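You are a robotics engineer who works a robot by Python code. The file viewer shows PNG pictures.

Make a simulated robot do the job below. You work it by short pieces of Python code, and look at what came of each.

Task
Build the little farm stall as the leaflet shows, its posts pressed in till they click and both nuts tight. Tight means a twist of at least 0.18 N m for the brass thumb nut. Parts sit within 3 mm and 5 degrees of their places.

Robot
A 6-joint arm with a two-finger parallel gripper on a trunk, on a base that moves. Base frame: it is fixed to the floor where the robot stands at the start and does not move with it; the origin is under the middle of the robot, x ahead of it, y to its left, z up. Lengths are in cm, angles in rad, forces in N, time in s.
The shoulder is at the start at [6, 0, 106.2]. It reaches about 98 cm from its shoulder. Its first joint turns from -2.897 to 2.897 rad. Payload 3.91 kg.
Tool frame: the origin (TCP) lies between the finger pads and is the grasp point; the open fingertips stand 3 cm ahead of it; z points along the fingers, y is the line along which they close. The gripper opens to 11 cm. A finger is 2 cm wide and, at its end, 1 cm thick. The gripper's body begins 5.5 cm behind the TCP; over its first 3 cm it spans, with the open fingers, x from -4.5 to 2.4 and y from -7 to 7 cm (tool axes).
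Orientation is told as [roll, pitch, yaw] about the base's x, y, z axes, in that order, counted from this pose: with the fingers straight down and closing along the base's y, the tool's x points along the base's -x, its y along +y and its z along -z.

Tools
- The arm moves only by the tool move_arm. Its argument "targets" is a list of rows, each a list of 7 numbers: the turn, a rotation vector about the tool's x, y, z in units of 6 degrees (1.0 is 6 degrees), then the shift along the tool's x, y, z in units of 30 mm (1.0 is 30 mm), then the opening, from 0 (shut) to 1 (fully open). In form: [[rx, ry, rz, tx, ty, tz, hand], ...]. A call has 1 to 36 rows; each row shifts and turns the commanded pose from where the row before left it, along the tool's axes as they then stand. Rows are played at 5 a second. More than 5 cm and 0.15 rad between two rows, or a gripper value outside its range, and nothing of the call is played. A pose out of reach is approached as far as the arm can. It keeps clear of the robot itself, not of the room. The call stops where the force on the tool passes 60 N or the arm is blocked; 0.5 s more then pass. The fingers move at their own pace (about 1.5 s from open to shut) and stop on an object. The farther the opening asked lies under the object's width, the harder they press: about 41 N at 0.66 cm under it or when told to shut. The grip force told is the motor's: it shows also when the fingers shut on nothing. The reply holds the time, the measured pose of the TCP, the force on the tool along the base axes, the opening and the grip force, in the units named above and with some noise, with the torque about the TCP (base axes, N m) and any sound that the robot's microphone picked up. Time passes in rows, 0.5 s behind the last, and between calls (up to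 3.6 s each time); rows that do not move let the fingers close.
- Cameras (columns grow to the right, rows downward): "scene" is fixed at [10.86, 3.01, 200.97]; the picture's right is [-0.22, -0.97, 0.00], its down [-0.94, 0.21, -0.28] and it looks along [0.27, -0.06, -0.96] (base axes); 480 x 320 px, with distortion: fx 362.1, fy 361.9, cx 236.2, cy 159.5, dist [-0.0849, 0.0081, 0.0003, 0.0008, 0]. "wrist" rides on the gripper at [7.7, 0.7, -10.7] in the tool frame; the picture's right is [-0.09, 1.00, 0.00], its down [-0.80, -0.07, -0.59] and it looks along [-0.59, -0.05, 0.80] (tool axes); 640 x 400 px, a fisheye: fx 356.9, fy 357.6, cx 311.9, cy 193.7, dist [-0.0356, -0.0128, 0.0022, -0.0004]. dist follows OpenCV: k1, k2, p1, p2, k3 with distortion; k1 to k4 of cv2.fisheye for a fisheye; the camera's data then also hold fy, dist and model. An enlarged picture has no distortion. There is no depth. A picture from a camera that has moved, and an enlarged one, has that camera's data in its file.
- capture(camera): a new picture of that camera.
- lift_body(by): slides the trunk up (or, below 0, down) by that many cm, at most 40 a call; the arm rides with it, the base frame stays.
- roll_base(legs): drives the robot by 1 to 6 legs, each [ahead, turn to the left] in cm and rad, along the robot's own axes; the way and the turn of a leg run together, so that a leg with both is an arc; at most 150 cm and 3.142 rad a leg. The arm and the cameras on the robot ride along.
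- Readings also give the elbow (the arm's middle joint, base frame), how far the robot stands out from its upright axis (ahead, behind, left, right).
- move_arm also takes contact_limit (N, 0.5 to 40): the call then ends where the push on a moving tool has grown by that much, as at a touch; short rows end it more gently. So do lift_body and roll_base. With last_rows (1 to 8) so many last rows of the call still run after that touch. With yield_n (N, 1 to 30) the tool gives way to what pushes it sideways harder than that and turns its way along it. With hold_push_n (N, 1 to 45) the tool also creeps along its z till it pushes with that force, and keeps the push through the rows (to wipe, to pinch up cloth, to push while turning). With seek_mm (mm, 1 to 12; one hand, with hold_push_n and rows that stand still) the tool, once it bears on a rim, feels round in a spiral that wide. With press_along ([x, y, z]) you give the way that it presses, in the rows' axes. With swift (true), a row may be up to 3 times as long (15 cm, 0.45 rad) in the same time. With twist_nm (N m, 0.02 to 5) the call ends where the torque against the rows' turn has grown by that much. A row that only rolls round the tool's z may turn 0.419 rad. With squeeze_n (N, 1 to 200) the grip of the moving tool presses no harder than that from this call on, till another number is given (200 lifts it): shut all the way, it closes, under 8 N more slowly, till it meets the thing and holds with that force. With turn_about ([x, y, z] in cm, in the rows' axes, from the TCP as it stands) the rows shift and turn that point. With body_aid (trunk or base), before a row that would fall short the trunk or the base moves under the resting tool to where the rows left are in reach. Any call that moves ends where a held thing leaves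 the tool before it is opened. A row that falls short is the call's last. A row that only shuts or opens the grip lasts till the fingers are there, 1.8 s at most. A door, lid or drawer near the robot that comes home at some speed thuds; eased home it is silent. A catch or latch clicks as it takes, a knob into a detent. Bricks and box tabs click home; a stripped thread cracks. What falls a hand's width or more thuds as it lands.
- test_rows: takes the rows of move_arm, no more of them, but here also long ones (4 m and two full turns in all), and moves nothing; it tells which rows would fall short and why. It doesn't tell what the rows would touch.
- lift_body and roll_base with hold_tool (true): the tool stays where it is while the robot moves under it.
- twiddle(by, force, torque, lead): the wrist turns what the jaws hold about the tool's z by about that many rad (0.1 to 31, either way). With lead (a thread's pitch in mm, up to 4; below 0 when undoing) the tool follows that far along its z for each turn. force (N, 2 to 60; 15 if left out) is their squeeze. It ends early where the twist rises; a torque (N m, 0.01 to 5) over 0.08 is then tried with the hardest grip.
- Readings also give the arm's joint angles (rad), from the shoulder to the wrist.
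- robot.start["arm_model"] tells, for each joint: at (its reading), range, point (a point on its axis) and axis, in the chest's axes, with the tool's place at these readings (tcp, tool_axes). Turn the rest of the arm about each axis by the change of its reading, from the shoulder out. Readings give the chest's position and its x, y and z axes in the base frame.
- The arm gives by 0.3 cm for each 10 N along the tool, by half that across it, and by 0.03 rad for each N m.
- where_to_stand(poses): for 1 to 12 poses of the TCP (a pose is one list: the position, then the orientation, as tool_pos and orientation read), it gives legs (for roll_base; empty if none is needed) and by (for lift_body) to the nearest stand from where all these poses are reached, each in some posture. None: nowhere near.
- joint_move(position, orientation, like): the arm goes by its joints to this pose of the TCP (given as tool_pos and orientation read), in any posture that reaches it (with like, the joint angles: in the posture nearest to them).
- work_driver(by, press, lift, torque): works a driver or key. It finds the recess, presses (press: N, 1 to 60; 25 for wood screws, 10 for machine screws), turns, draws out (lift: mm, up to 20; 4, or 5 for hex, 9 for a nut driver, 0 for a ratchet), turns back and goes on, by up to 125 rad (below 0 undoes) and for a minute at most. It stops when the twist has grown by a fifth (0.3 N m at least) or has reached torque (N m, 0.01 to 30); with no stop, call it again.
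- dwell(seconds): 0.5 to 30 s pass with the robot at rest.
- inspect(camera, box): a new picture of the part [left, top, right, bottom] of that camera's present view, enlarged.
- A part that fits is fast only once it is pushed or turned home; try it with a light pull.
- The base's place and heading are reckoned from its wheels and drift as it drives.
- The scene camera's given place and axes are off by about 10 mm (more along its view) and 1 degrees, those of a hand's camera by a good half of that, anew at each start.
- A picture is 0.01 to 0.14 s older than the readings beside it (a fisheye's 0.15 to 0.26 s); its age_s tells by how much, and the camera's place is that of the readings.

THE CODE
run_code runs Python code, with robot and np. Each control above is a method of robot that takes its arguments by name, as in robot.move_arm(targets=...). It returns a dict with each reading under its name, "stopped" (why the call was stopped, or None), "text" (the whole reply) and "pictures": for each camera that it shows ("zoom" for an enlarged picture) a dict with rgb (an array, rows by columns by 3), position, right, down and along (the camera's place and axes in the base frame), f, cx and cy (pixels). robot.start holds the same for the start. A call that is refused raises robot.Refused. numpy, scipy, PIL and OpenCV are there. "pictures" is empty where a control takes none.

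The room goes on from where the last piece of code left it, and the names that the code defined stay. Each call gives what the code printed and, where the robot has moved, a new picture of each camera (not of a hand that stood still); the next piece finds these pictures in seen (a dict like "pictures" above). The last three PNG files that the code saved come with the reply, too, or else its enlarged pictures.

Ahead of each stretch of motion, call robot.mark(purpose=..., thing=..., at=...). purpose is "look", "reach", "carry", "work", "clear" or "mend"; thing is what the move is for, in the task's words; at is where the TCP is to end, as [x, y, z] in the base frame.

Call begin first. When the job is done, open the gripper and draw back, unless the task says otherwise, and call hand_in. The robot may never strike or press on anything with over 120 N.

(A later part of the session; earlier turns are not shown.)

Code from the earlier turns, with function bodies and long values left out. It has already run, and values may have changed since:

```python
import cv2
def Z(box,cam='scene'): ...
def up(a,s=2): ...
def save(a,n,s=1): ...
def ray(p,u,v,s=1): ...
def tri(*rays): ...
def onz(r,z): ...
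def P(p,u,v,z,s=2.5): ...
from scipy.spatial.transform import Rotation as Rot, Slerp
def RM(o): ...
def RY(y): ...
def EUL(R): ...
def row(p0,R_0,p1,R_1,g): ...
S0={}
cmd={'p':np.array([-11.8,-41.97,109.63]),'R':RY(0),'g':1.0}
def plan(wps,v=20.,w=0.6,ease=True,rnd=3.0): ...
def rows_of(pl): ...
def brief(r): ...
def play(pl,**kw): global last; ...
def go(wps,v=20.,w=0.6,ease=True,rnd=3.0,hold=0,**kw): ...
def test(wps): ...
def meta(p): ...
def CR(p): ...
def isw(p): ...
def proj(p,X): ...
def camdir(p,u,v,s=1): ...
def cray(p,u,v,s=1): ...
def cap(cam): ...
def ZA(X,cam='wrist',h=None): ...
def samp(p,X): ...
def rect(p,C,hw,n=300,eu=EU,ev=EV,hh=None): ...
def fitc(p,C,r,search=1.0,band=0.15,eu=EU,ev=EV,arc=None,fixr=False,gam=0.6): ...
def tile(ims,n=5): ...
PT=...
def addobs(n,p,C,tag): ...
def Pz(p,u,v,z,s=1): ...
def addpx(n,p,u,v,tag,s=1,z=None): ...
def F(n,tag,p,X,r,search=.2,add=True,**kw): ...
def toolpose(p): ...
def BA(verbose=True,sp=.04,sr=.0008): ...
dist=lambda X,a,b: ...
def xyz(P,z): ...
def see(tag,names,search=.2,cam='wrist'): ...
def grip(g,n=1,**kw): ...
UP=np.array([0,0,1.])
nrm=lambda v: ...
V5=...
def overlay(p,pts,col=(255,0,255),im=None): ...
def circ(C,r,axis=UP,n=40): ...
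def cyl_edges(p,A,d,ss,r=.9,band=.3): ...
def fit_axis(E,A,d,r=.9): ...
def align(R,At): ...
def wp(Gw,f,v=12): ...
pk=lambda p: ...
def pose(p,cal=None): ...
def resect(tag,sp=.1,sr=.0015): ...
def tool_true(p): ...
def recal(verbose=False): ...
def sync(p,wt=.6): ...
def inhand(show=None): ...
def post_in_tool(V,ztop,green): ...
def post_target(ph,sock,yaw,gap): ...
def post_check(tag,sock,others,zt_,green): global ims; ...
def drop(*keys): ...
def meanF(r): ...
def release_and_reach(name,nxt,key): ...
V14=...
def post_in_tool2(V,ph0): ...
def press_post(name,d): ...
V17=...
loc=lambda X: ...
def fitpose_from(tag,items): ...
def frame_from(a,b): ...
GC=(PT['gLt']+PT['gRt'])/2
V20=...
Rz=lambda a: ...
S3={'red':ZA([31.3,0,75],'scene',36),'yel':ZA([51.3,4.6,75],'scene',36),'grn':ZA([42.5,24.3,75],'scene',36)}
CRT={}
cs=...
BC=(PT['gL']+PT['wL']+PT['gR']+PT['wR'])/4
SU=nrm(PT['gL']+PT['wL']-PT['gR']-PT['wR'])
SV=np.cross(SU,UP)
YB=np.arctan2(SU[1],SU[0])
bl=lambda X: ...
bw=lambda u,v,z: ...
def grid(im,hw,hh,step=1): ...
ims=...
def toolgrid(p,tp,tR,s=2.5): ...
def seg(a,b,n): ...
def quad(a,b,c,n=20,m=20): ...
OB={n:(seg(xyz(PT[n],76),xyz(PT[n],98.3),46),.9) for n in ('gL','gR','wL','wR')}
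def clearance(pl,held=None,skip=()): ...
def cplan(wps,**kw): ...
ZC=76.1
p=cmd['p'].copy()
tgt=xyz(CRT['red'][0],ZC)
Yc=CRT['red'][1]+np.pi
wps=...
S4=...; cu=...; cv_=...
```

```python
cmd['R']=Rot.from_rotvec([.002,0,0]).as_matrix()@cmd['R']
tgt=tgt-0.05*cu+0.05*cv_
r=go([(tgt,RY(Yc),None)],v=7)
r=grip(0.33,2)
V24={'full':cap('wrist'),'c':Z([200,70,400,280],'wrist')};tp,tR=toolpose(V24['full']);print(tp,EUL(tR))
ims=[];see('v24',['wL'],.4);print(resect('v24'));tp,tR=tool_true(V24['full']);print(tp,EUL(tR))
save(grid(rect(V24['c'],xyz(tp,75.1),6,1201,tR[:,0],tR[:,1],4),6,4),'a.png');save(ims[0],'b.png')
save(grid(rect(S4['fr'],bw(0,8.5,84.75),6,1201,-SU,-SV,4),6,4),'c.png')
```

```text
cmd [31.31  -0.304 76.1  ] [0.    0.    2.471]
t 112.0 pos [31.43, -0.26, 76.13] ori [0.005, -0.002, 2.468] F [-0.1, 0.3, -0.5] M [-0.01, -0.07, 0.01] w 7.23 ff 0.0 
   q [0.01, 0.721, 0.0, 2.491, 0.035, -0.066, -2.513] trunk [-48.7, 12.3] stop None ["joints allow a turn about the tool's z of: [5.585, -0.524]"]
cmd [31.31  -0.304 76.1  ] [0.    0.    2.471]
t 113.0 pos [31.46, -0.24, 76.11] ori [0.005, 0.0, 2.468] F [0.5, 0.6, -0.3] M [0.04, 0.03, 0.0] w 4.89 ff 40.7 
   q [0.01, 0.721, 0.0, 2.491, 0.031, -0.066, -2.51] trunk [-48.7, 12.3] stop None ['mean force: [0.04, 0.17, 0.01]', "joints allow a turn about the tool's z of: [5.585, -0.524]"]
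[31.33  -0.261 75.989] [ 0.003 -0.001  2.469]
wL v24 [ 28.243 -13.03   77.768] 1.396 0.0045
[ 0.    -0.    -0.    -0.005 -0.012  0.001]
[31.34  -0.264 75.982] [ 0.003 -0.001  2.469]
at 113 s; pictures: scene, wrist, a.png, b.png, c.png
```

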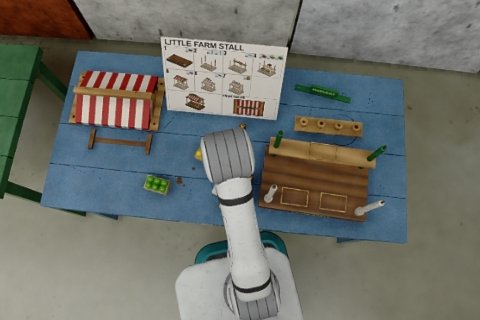

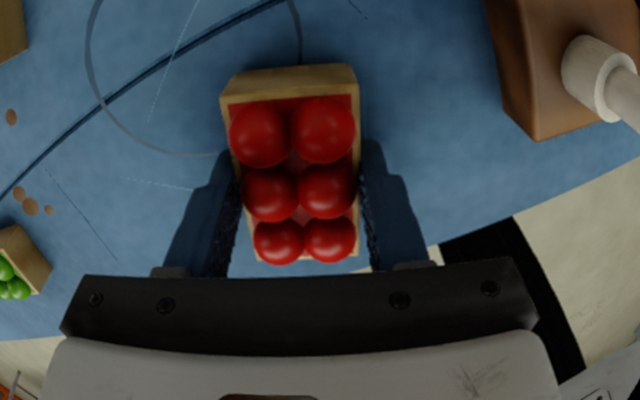

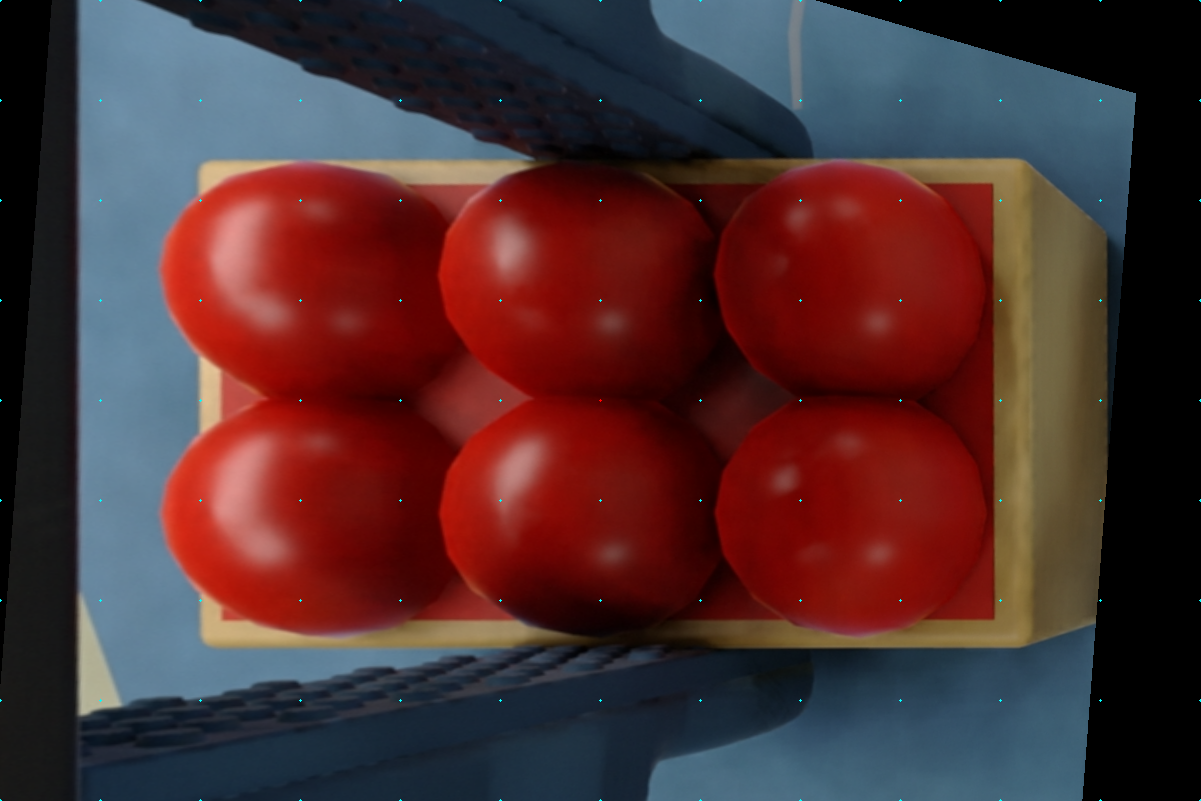

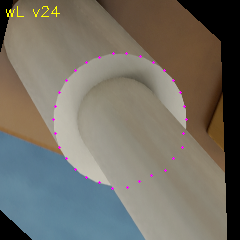

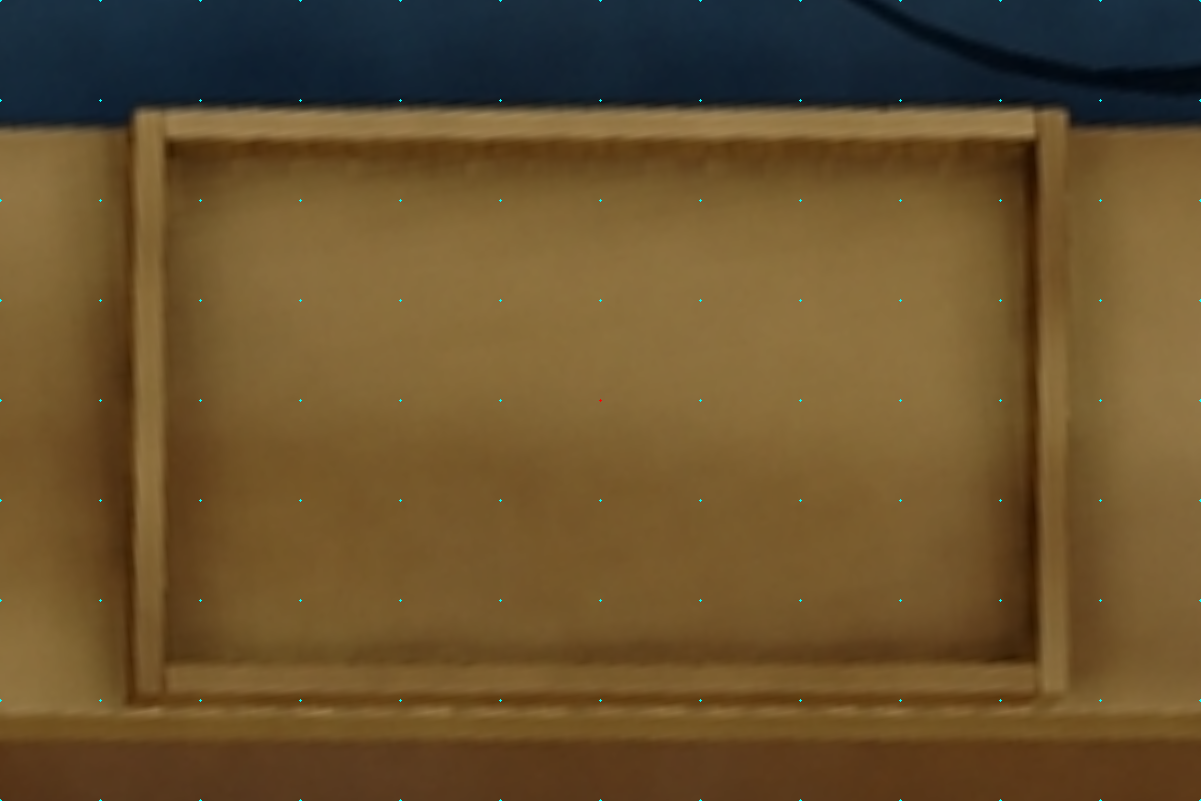

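```python
HELD=(4.9,[-4.2,-2.5,-.6],[4.2,2.5,4])
FR={'red':bw(-0.01,8.49,84.75),'grn':bw(6.81,-6.53,76.35),'yel':bw(-6.79,-6.54,76.35)}
p=cmd['p'].copy();tgt=FR['red']+[0,0,4.6]
wps=[(p+[.3,0,4],None,None,8),(p+[2.5,0,11],None,None,14),(bw(27,-3,98),RY(2.0),None),(bw(19,0,100),RY(1.7),None),(bw(9,0,100),RY(1.35),None),(xyz(tgt,95),RY(YB),None),(tgt,None,None,8)]
def crate_check(tag,fr,names):
    global ims
    V={'full':cap('wrist'),'c':Z([200,70,400,280],'wrist'),'e':Z([215,20,375,130],'wrist')}
    ims=[];see(tag,names,.4);print(resect(tag));tp,tR=tool_true(V['full']);print(tp,EUL(tR),'frame in tool',tR.T@(fr-tp),'world',fr-tp)
    save(np.vstack([grid(rect(V['c'],tp+tR[:,2]*.97,6,1201,tR[:,0],tR[:,1],3),6,3),grid(rect(V['e'],xyz(tp,fr[2]),6,1201,nrm(tR[:,0]*[1,1,0]),nrm(tR[:,1]*[1,1,0]),4),6,4)]),'a.png');save(tile(ims,len(ims)),'b.png')
    return V,tp,tR
if clearance(cplan(wps),HELD,skip=('shelf',))>2 and test(wps):
    robot.mark(purpose='carry',thing='red crate',at=(tgt-[0,0,1.2]).tolist())
    r=go(wps,v=17,hold=2)
    V25,tp,tR=crate_check('v25',FR['red'],['w1b','g1b','w2b','sL'])
```

```text
clear {'gL': (3.3, 'f2'), 'gR': (4.1, 'cam'), 'wL': (3.3, 'f1'), 'wR': (14.4, 'cam'), 'leaflet': (20.3, 'held'), 'plate': (5.5, 'f1')}
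every row is in reach
cmd [ 38.244 -34.131  89.35 ] [0.    0.    1.198]
t 118.5 pos [38.3, -34.3, 89.55] ori [-0.002, -0.001, 1.195] F [-1.3, 0.5, -0.6] M [-0.01, 0.0, -0.01] w 4.89 ff 40.7 
   q [0.745, 0.586, 0.0, 1.915, 0.0, 0.637, -1.939] trunk [-48.7, 12.3] stop None ['mean force: [-0.26, -0.12, -0.7]', "joints allow a turn about the tool's z of: [4.887, -1.047]"]
w1b v25 [ 53.58  -33.521  74.966] 1.5 0.004
g1b v25 [ 51.467 -39.785  74.968] 1.503 0.0039
w2b v25 [ 49.355 -46.066  74.968] 1.504 0.004
sL v25 [ 68.73  -36.352  72.543] 0.37 0.0065
[-0.    -0.     0.    -0.002 -0.029  0.055]
[ 38.15  -34.086  89.393] [-0.002  0.001  1.196] frame in tool [ 0.003 -0.093  4.643] world [ 0.094 -0.045 -4.643]
at 119 s; pictures: scene, wrist, a.png, b.png
```

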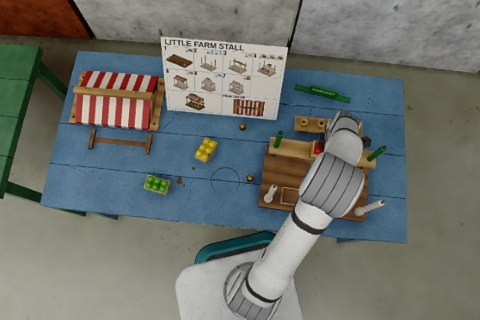

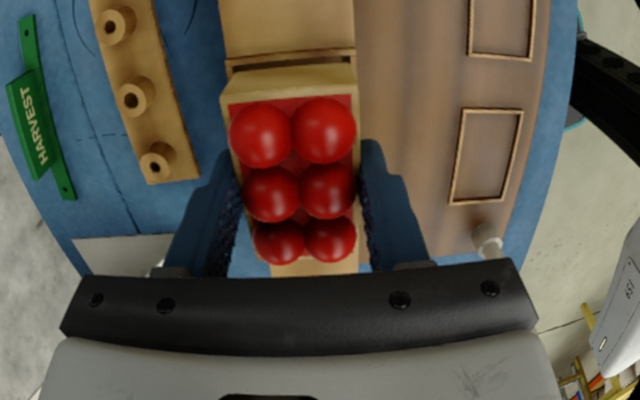

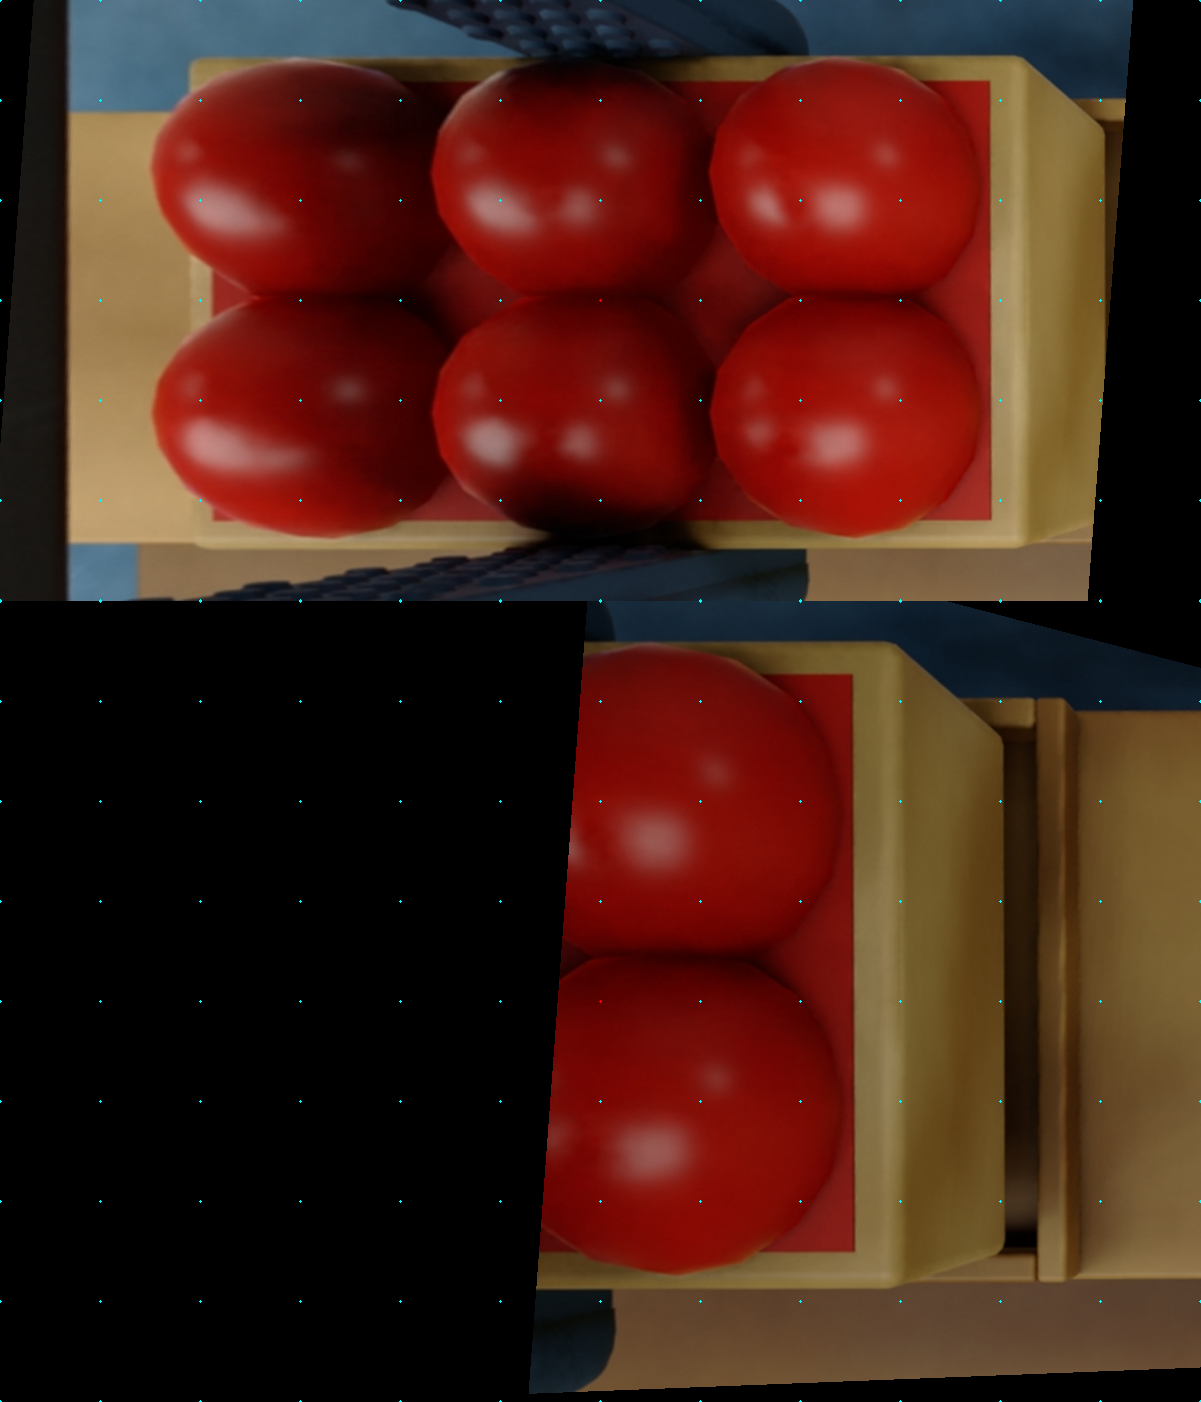

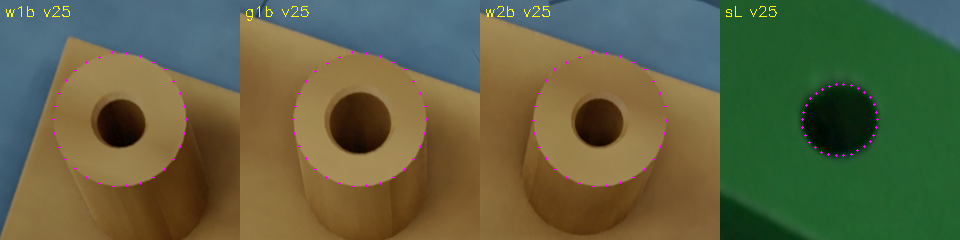

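```python
def set_crate(dx,dy,dz):
    p=cmd['p'].copy();d=cmd['R']@np.array([dx,dy,0])
    r=go([(p+d+[0,0,-.25],None,None,1.2),(p+d+[0,0,-dz-.35],None,None,1.5)],rnd=.1,hold=2,contact_limit=3)
    V={'full':cap('wrist'),'e':Z([205,25,385,140],'wrist')};print(toolpose(V['full'])[0]);save(V['e']['rgb'],'a.png')
    return r
r=set_crate(.01,-.11,1.28)
```

```text
cmd [ 38.343 -34.18   87.72 ] [0.    0.    1.198]
t 120.7 pos [38.45, -34.23, 88.2] ori [-0.002, -0.001, 1.195] F [0.4, 0.1, 0.7] M [0.04, 0.01, 0.01] w 4.89 ff 41.4 
   q [0.744, 0.613, 0.0, 1.911, 0.002, 0.616, -1.939] trunk [-48.7, 12.3] stop stopped in row 8: the force on the tool changed by as much as was asked; the commanded pose now lies on the row's line, as far along as the tool got ["joints allow a turn about the tool's z of: [4.887, -1.047]", "stopped in row 8: the force on the tool changed by as much as was asked; the commanded pose now lies on the row's line, as far along as the tool got"]
[ 38.373 -34.242  88.208]
at 121 s; pictures: scene, wrist, a.png
```

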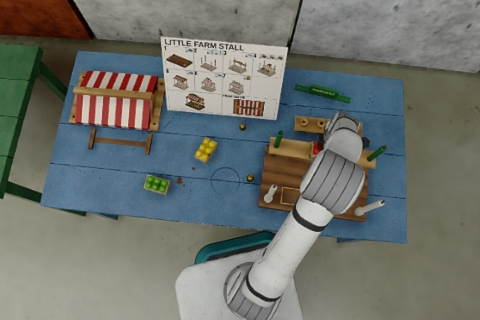

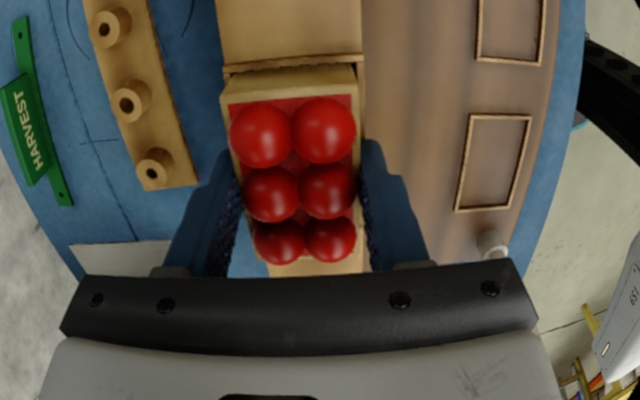

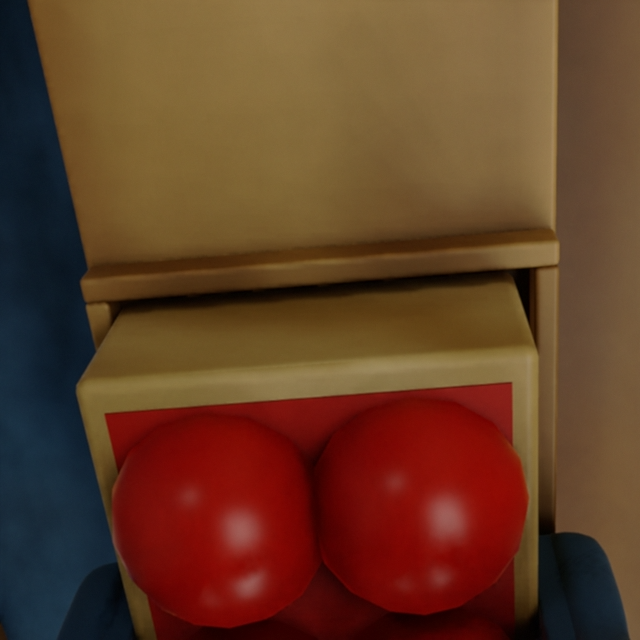

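```python
OB['redc']=(quad(bw(-4.2,6.1,88.5),bw(4.2,6.1,88.5),bw(-4.2,10.9,88.5),9,6),.1)
cmd['p']=(cmd['p']+toolpose(cap('wrist'))[0])/2-[0,0,.08]
p=cmd['p'].copy();tgt=xyz(CRT['grn'][0],ZC);Yc=CRT['grn'][1]
wps=[(xyz(p,94.5),None,.62,10),(bw(8,0,99),None,.64),(bw(22,0,99),None,.66),(xyz(tgt,87),RY(Yc),.66),(xyz(tgt,82),None,.66,9)]
if clearance(cplan(wps),skip=('shelf','redc'))>2 and test(wps+[(tgt,None)]):
    robot.mark(purpose='clear',thing='red crate',at=xyz(p,94.5).tolist())
    r=grip(.6,2)
    robot.mark(purpose='reach',thing='green crate',at=tgt.tolist())
    r=go(wps,v=22,hold=2)
    V26={'full':cap('wrist'),'c':Z([215,25,405,215],'wrist')};tp,tR=toolpose(V26['full']);print(tp,EUL(tR))
    S5={'fr':ZA(xyz(GC,85.5),'scene',36)}
    cu=np.array([np.cos(Yc),np.sin(Yc),0]);cv_=np.cross(cu,UP)
    save(tile([grid(rect(q,xyz(tgt,75.05),6,601,-cu,-cv_,4),6,4) for q in (V26['c'],S3['grn'],V17['grn'])],3),'a.png');save(grid(rect(S5['fr'],xyz(FR['red'],87.2),6,1201,-SU,-SV,4),6,4),'b.png')
```

```text
clear {'gL': (2.2, 'f2'), 'gR': (4.1, 'cam'), 'wL': (2.2, 'f1'), 'wR': (14.6, 'cam'), 'leaflet': (20.5, 'body'), 'plate': (9.5, 'f1')}
every row is in reach
cmd [ 38.412 -34.236  88.124] [0.    0.    1.198]
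t 121.5 pos [38.46, -34.23, 88.17] ori [-0.002, -0.001, 1.195] F [0.3, 0.5, -0.1] M [0.0, 0.06, -0.01] w 6.59 ff 0.0 
   q [0.744, 0.613, 0.0, 1.911, 0.002, 0.616, -1.939] trunk [-48.7, 12.3] stop None ['mean force: [-0.13, 0.55, 0.35]', "joints allow a turn about the tool's z of: [4.887, -1.047]"]
cmd [42.261 24.171 82.   ] [0.    0.    1.068]
t 126.5 pos [42.25, 24.14, 81.92] ori [-0.001, 0.002, 1.068] F [0.3, -0.4, -0.5] M [0.03, -0.02, -0.02] w 7.22 ff 0.1 
   q [-0.531, 0.7, 0.0, 2.002, -0.009, 0.442, -0.531] trunk [-48.7, 12.3] stop None ['mean force: [0.31, -0.31, -0.45]', "joints allow a turn about the tool's z of: [3.491, -2.443]"]
[42.303 24.154 82.073] [-0.003  0.002  1.068]
at 127 s; pictures: scene, wrist, a.png, b.png
```

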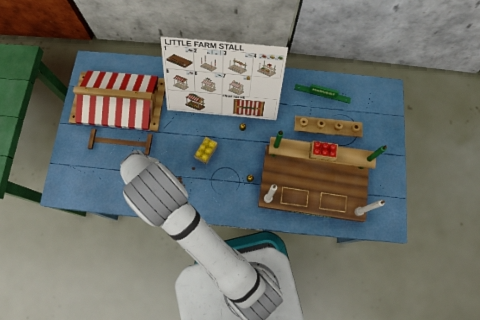

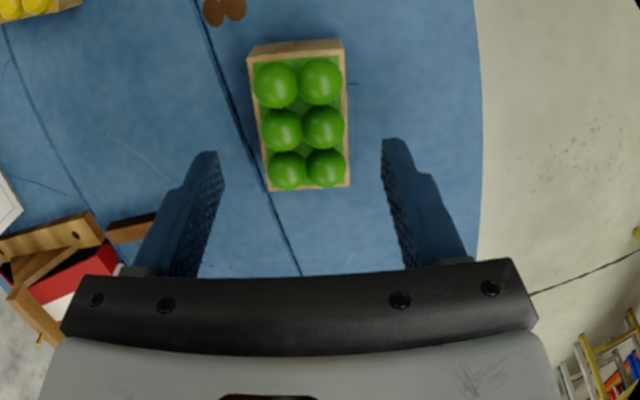

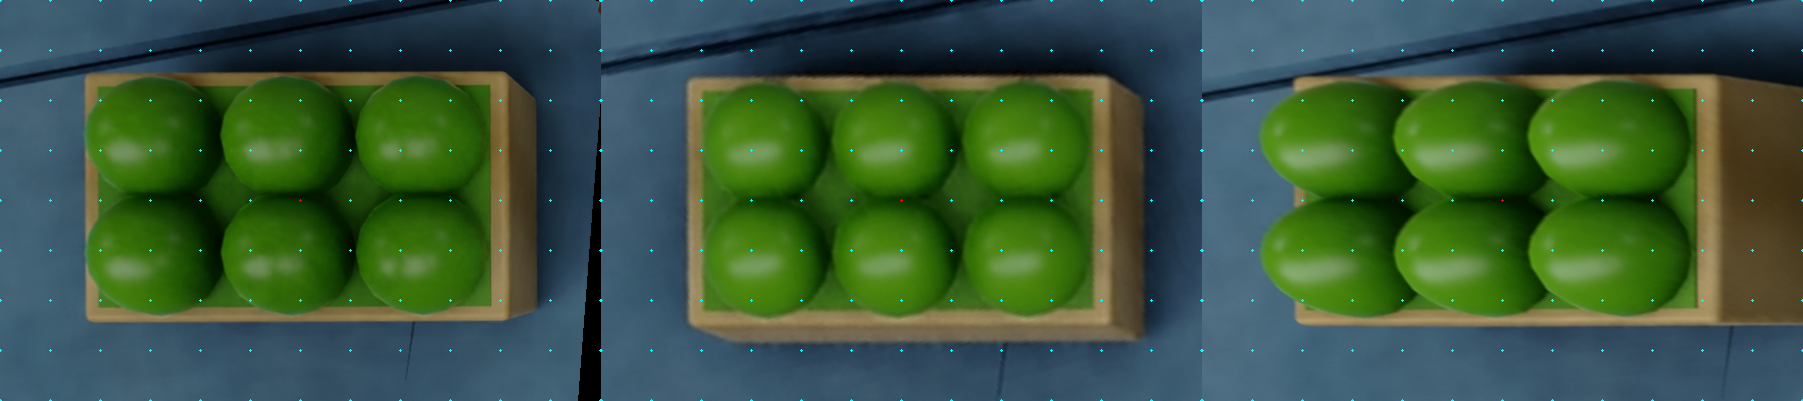

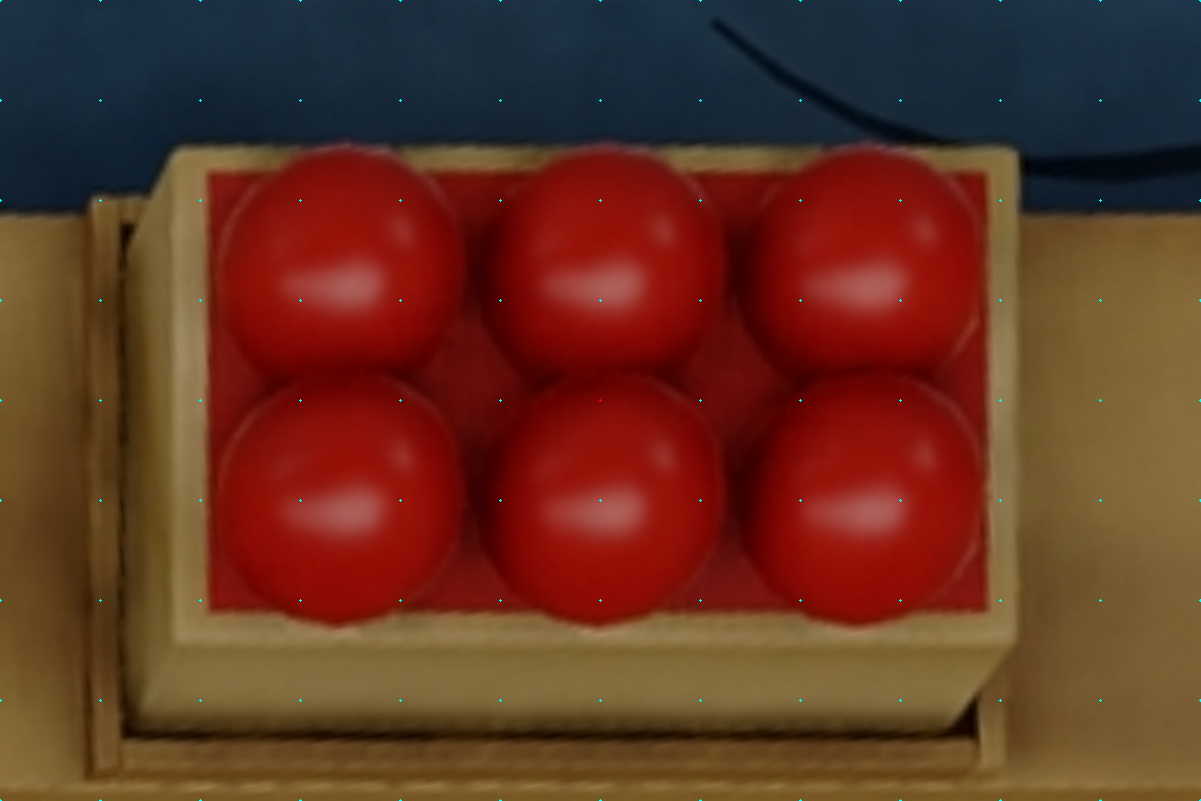

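```python
r=go([(tgt+.03*cu,RY(Yc+.002),None)],v=7)
r=grip(0.33,2)
p=cmd['p'].copy();tgt=FR['grn']+[0,0,4.6]
wps=[(p+[0,0,4],None,None,8),(bw(30,-1,98.5),RY(YB),None),(bw(20,0,99),None,None),(bw(9.5,0,99),None,None),(xyz(tgt,93),None,None,14),(xyz(tgt,85),None,None,14),(tgt,None,None,8)]
if 4.6<r['grip_width']<5.1 and clearance(cplan(wps),HELD,skip=('plate',))>2 and test(wps):
    robot.mark(purpose='carry',thing='green crate',at=(tgt-[0,0,1.2]).tolist())
    r=go(wps,v=19,hold=2)
    V27,tp,tR=crate_check('v27',FR['grn'],['w1b'])
```

```text
cmd [42.276 24.197 76.1  ] [0.   0.   1.07]
t 128.2 pos [42.39, 24.04, 76.08] ori [-0.001, 0.002, 1.068] F [0.1, 0.5, 0.5] M [0.0, -0.02, 0.01] w 7.22 ff 0.0 
   q [-0.529, 0.833, 0.0, 1.974, -0.01, 0.335, -0.529] trunk [-48.7, 12.3] stop None ["joints allow a turn about the tool's z of: [3.491, -2.443]"]
cmd [42.276 24.197 76.1  ] [0.   0.   1.07]
t 129.4 pos [42.38, 24.04, 76.05] ori [-0.001, 0.002, 1.068] F [0.6, -0.4, -1.0] M [0.03, 0.01, 0.04] w 4.9 ff 40.9 
   q [-0.529, 0.834, 0.0, 1.974, -0.01, 0.335, -0.529] trunk [-48.7, 12.3] stop None ['mean force: [-0.15, 0.0, 0.14]', "joints allow a turn about the tool's z of: [3.491, -2.443]"]
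clear {'gL': (3.4, 'f2'), 'gR': (16.8, 'cam'), 'wL': (2.6, 'box'), 'wR': (10.9, 'cam'), 'leaflet': (23.6, 'body'), 'shelf': (5.4, 'body'), 'redc': (5.5, 'body')}
every row is in reach
cmd [ 26.745 -22.304  80.95 ] [0.    0.    1.198]
t 135.6 pos [26.8, -22.37, 81.25] ori [-0.001, 0.005, 1.197] F [0.2, -0.2, -1.5] M [0.02, 0.02, 0.04] w 4.9 ff 41.7 
   q [0.714, 0.574, 0.0, 2.423, -0.026, 0.141, -1.881] trunk [-48.7, 12.3] stop None ['mean force: [0.0, 0.13, -0.55]', "joints allow a turn about the tool's z of: [4.887, -1.047]"]
w1b v27 [ 53.357 -33.384  74.966] 1.271 0.0
[ 0.    -0.001  0.    -0.067 -0.022 -0.105]
[ 26.782 -22.337  81.124] [-0.002  0.003  1.194] frame in tool [-0.029  0.058  4.774] world [-0.038  0.033 -4.774]
at 136 s; pictures: scene, wrist, a.png, b.png
```

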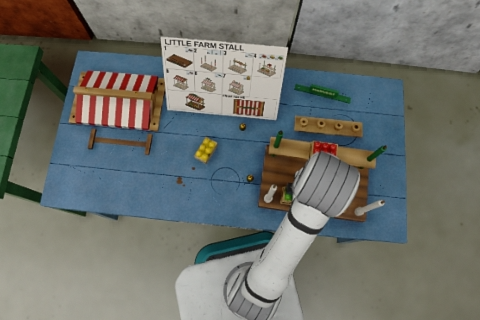

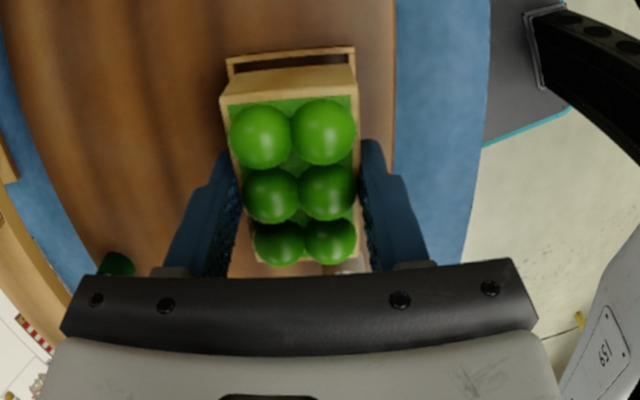

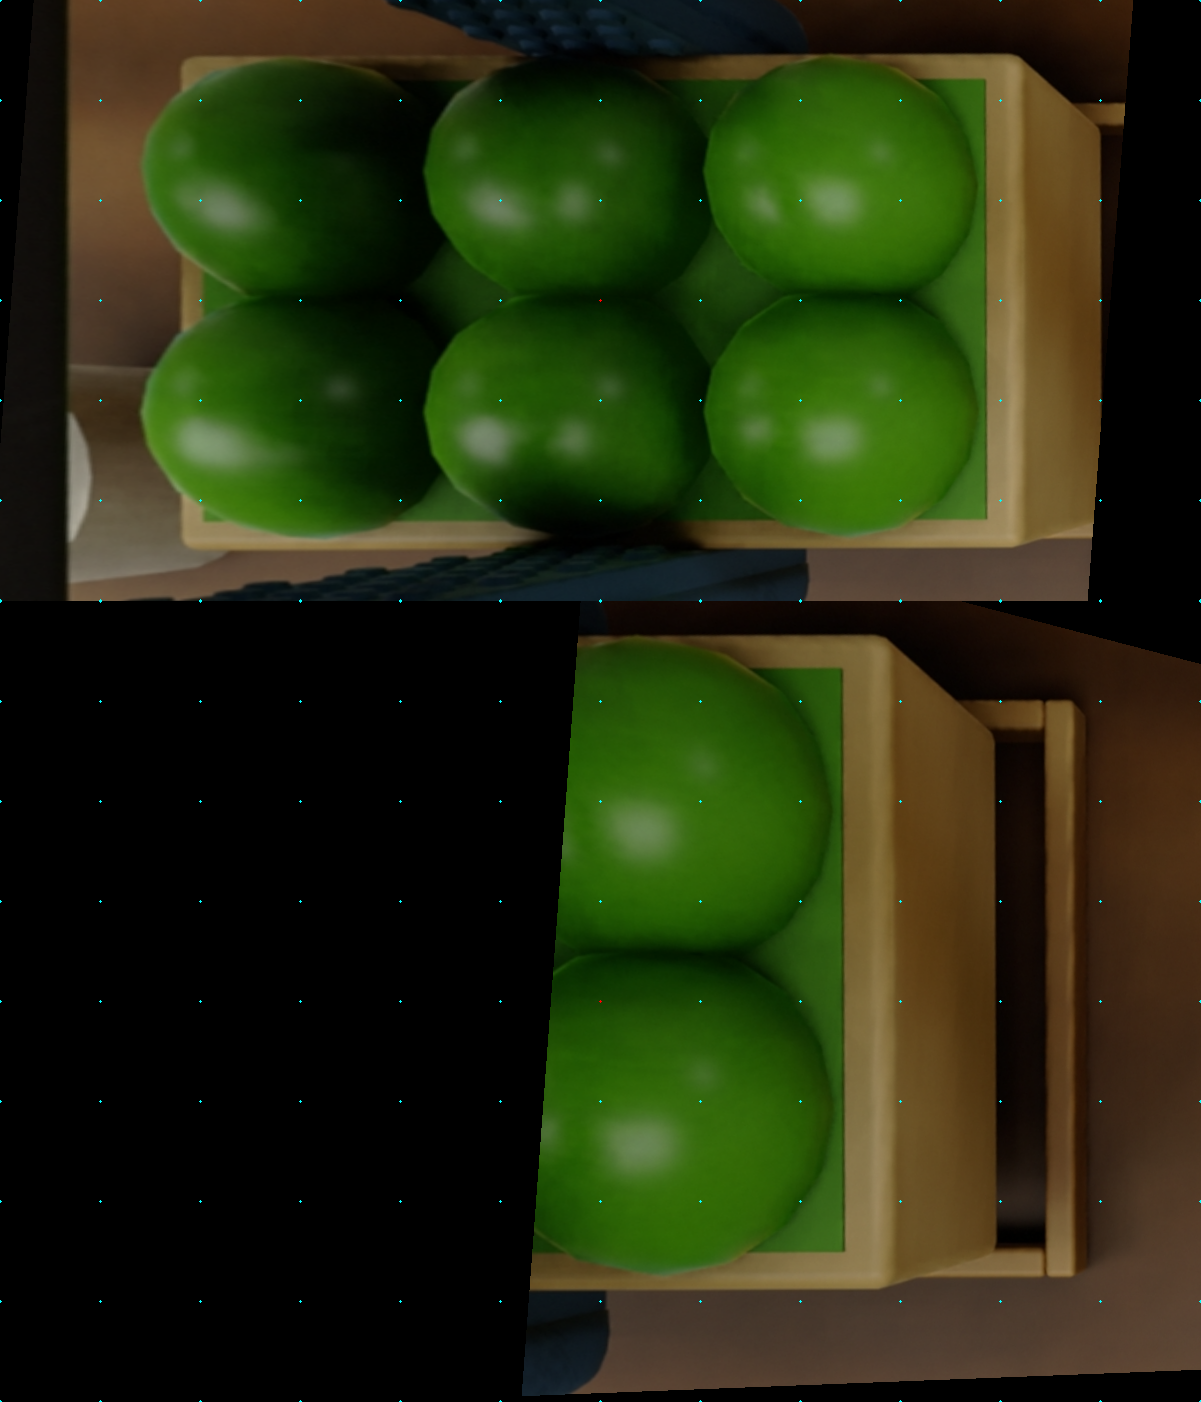

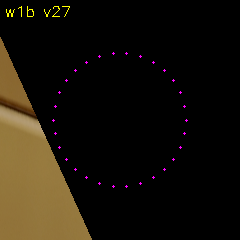

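```python
drop(('w1b','v27'))
r=set_crate(.08,-.09,1.6)
```

```text
cmd [ 26.799 -22.411  79.   ] [0.    0.    1.198]
t 137.9 pos [26.77, -22.5, 79.63] ori [-0.001, 0.003, 1.197] F [-0.3, -0.1, 1.6] M [0.06, -0.06, 0.03] w 4.9 ff 41.0 
   q [0.716, 0.621, 0.0, 2.412, -0.023, 0.106, -1.888] trunk [-48.7, 12.3] stop stopped in row 9: the force on the tool changed by as much as was asked; the commanded pose now lies on the row's line, as far along as the tool got ["joints allow a turn about the tool's z of: [4.887, -1.222]", "stopped in row 9: the force on the tool changed by as much as was asked; the commanded pose now lies on the row's line, as far along as the tool got"]
[ 26.788 -22.401  79.59 ]
at 138 s; pictures: scene, wrist, a.png
```

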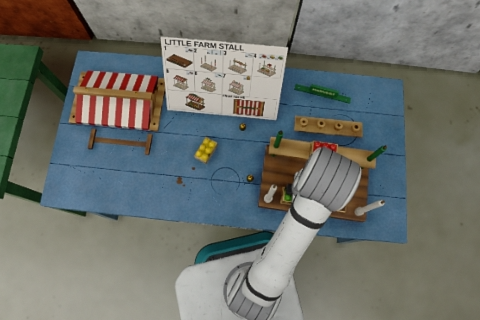

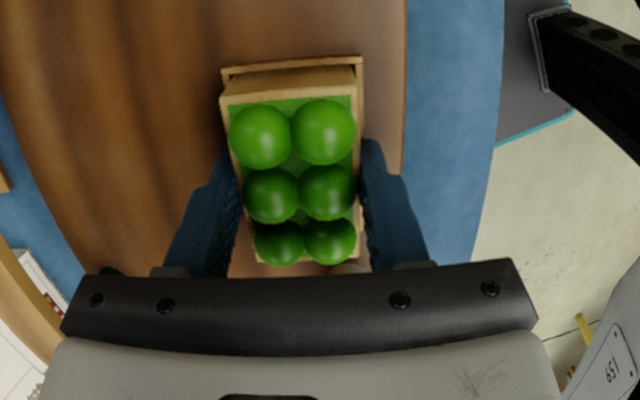

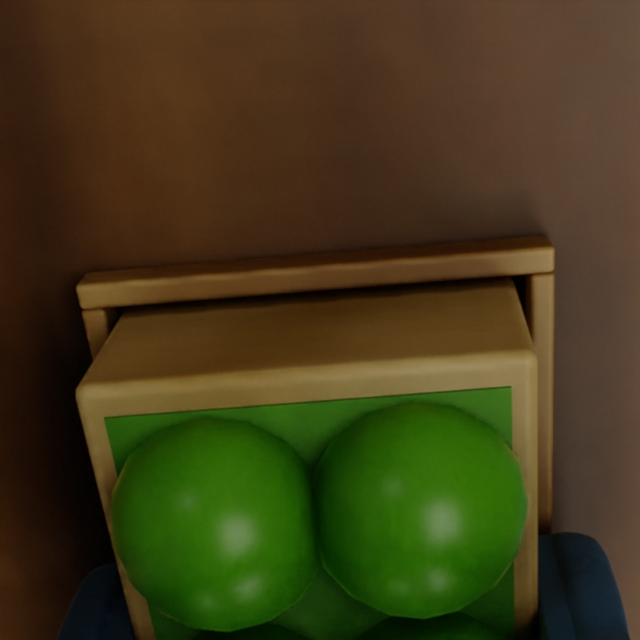

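```python
cmd['p']=(cmd['p']+toolpose(cap('wrist'))[0])/2-[0,0,.12]
p=cmd['p'].copy();tgt=xyz(CRT['yel'][0],ZC);Yc=CRT['yel'][1]
wps=[(xyz(p,85),None,.62,10),(xyz(p,93.5),None,.62,18),(bw(9.5,0,100),RY(.85),.62),(bw(22,0,100),RY(.3),.62),(xyz(tgt,87),RY(Yc),.66),(xyz(tgt,82),None,.66,9)]
if clearance(cplan(wps),skip=('plate',))>2 and test(wps+[(tgt,None)]):
    robot.mark(purpose='clear',thing='green crate',at=xyz(p,93.5).tolist())
    r=grip(.6,2)
    robot.mark(purpose='reach',thing='yellow crate',at=tgt.tolist())
    r=go(wps,v=20,w=.7,hold=2)
    V28={'full':cap('wrist'),'c':Z([215,25,405,215],'wrist')};tp,tR=toolpose(V28['full']);print(tp,EUL(tR))
    S5['g']=ZA(FR['grn'],'scene',36)
    cu=np.array([np.cos(Yc),np.sin(Yc),0]);cv_=np.cross(cu,UP)
    save(tile([grid(rect(q,xyz(tgt,75.05),6,601,-cu,-cv_,4),6,4) for q in (V28['c'],S3['yel'],V17['yel'])],3),'a.png');save(grid(rect(S5['g'],xyz(FR['grn'],78.7),6,1201,-SU,-SV,4),6,4),'b.png')
```

```text
clear {'gL': (3.1, 'f2'), 'gR': (16.7, 'cam'), 'wL': (2.6, 'f1'), 'wR': (10.8, 'cam'), 'leaflet': (13.3, 'f1'), 'shelf': (4.9, 'body'), 'redc': (5.4, 'body')}
every row is in reach
cmd [ 26.779 -22.45   79.49 ] [0.    0.    1.198]
t 138.7 pos [26.78, -22.49, 79.61] ori [-0.001, 0.003, 1.197] F [-0.6, -0.3, 0.2] M [0.02, 0.0, -0.01] w 6.6 ff 0.0 
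   q [0.716, 0.621, 0.0, 2.412, -0.023, 0.105, -1.887] trunk [-48.7, 12.3] stop None ['mean force: [-0.17, -0.16, 0.1]', "joints allow a turn about the tool's z of: [4.887, -1.222]"]
cmd [51.079  4.447 82.   ] [ 0.     0.    -0.736]
t 144.1 pos [51.17, 4.45, 81.96] ori [-0.009, -0.002, -0.739] F [-0.1, -0.6, -0.3] M [-0.02, 0.03, 0.0] w 7.22 ff 0.1 
   q [-0.089, 0.735, 0.0, 1.915, -0.009, 0.497, 0.834] trunk [-48.7, 12.3] stop None ['mean force: [0.3, -0.35, -0.5]', "joints allow a turn about the tool's z of: [2.094, -3.84]"]
[51.109  4.344 81.977] [-0.007 -0.    -0.736]
at 144 s; pictures: scene, wrist, a.png, b.png
```

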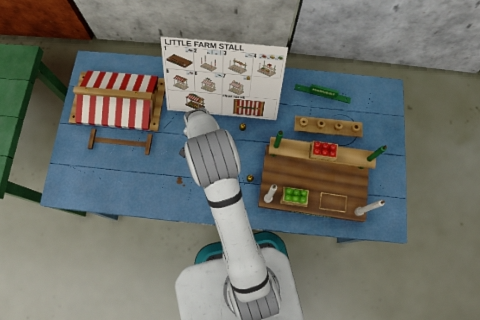

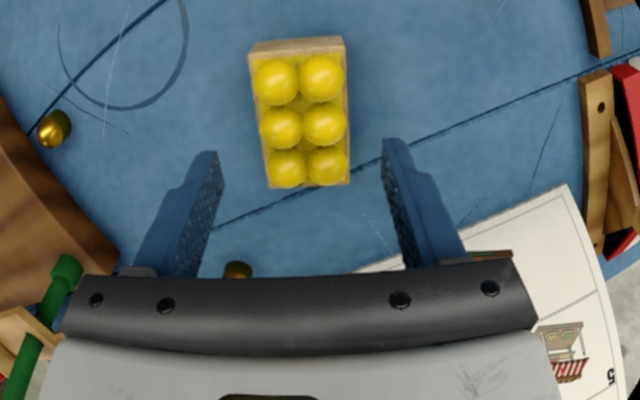

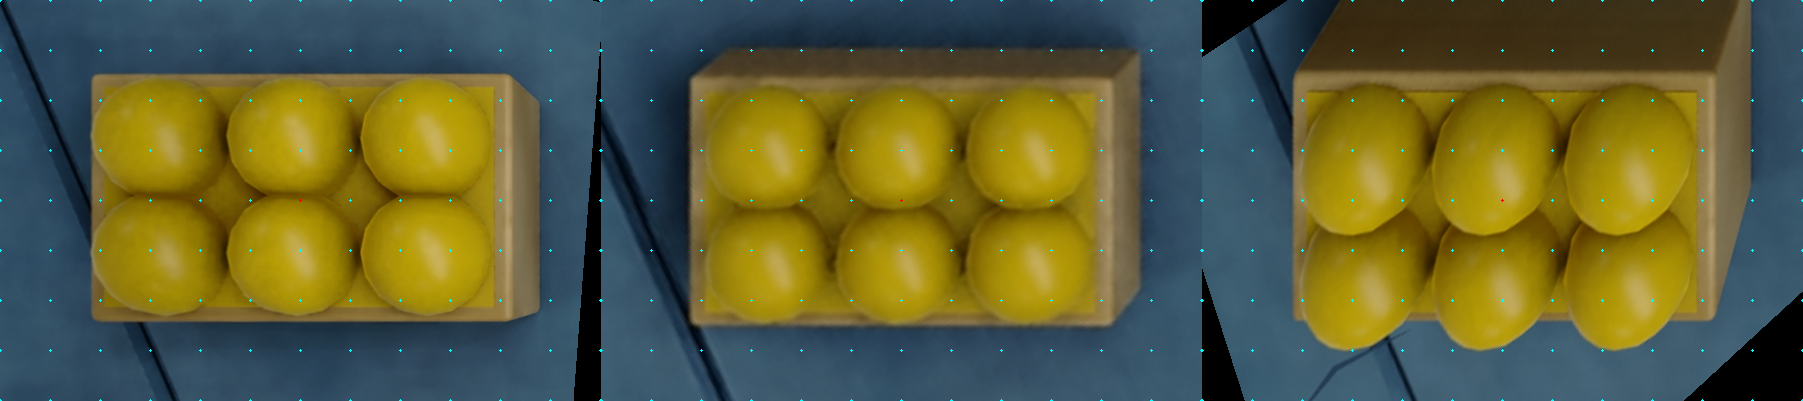

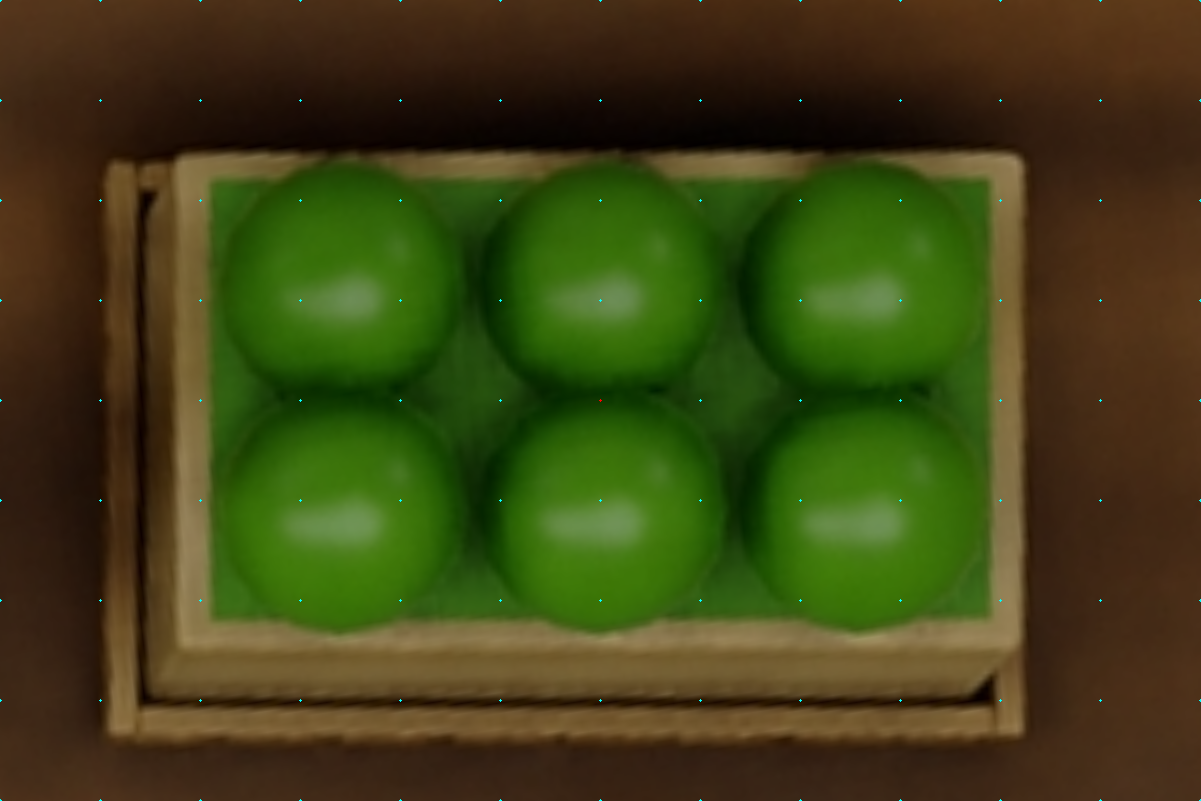

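```python
V28['n2']=Z([34,106,74,150],'wrist')
OB['grnc']=(quad(bw(2.6,-9,80),bw(11,-9,80),bw(2.6,-4,80),9,6),.1)
r=go([(tgt,RM([.002,0,Yc]),None)],v=7)
r=grip(0.33,2)
p=cmd['p'].copy();tgt=FR['yel']+[0,0,4.5];YL=YB-np.pi
wps=[(p+[0,0,4],None,None,8),(bw(29,1,99),RY(-1.35),None),(bw(20,0,99.5),RY(-1.65),None),(bw(8,0,99.5),RY(YL),None),(xyz(tgt,94),None,None),(xyz(tgt,85),None,None,14),(tgt,None,None,8)]
if 4.6<r['grip_width']<5.1 and clearance(cplan(wps),HELD,skip=('plate',))>2 and test(wps):
    robot.mark(purpose='carry',thing='yellow crate',at=(tgt-[0,0,1.2]).tolist())
    r=go(wps,v=19,hold=2)
    V29,tp,tR=crate_check('v29',FR['yel'],['gR'])
save(V28['n2']['rgb'],'c.png')
```

```text
cmd [51.079  4.447 76.1  ] [ 0.002  0.    -0.736]
t 145.9 pos [51.16, 4.29, 76.15] ori [-0.009, -0.002, -0.739] F [-0.3, 0.2, -0.4] M [0.02, -0.02, 0.03] w 7.22 ff 0.1 
   q [-0.089, 0.859, 0.0, 1.89, -0.012, 0.398, 0.836] trunk [-48.7, 12.3] stop None ["joints allow a turn about the tool's z of: [2.094, -3.84]"]
cmd [51.079  4.447 76.1  ] [ 0.002  0.    -0.736]
t 147.1 pos [51.14, 4.27, 76.13] ori [-0.002, -0.001, -0.736] F [-0.2, -0.2, 1.0] M [-0.01, 0.03, 0.0] w 4.89 ff 40.5 
   q [-0.087, 0.859, 0.0, 1.894, -0.005, 0.391, 0.829] trunk [-48.7, 12.3] stop None ['mean force: [0.2, 0.21, 0.45]', "joints allow a turn about the tool's z of: [2.094, -3.84]"]
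clear {'gL': (3.2, 'f1'), 'gR': (8.4, 'body'), 'wL': (3.3, 'f2'), 'wR': (2.7, 'box'), 'leaflet': (9.9, 'held'), 'shelf': (5.4, 'body'), 'redc': (5.5, 'body'), 'grnc': (5.1, 'held')}
every row is in reach
cmd [ 21.777 -34.964  80.85 ] [ 0.     0.    -1.944]
t 153.0 pos [21.6, -35.06, 81.06] ori [0.005, -0.002, -1.947] F [0.4, 0.2, 0.0] M [0.0, -0.02, -0.04] w 4.89 ff 41.3 
   q [1.038, 0.635, 0.0, 2.231, 0.002, 0.272, 0.904] trunk [-48.7, 12.3] stop None ['mean force: [-0.26, -0.3, -0.68]', "joints allow a turn about the tool's z of: [2.094, -3.84]"]
gR v29 [ 32.382 -49.11   77.759] 1.397 0.0096
[ 0.     0.    -0.     0.027 -0.056 -0.007]
[ 21.564 -34.802  81.051] [ 0.002 -0.003 -1.945] frame in tool [-0.061  0.247  4.702] world [ 0.213 -0.162 -4.701]
at 153 s; pictures: scene, wrist, a.png, b.png, c.png
```

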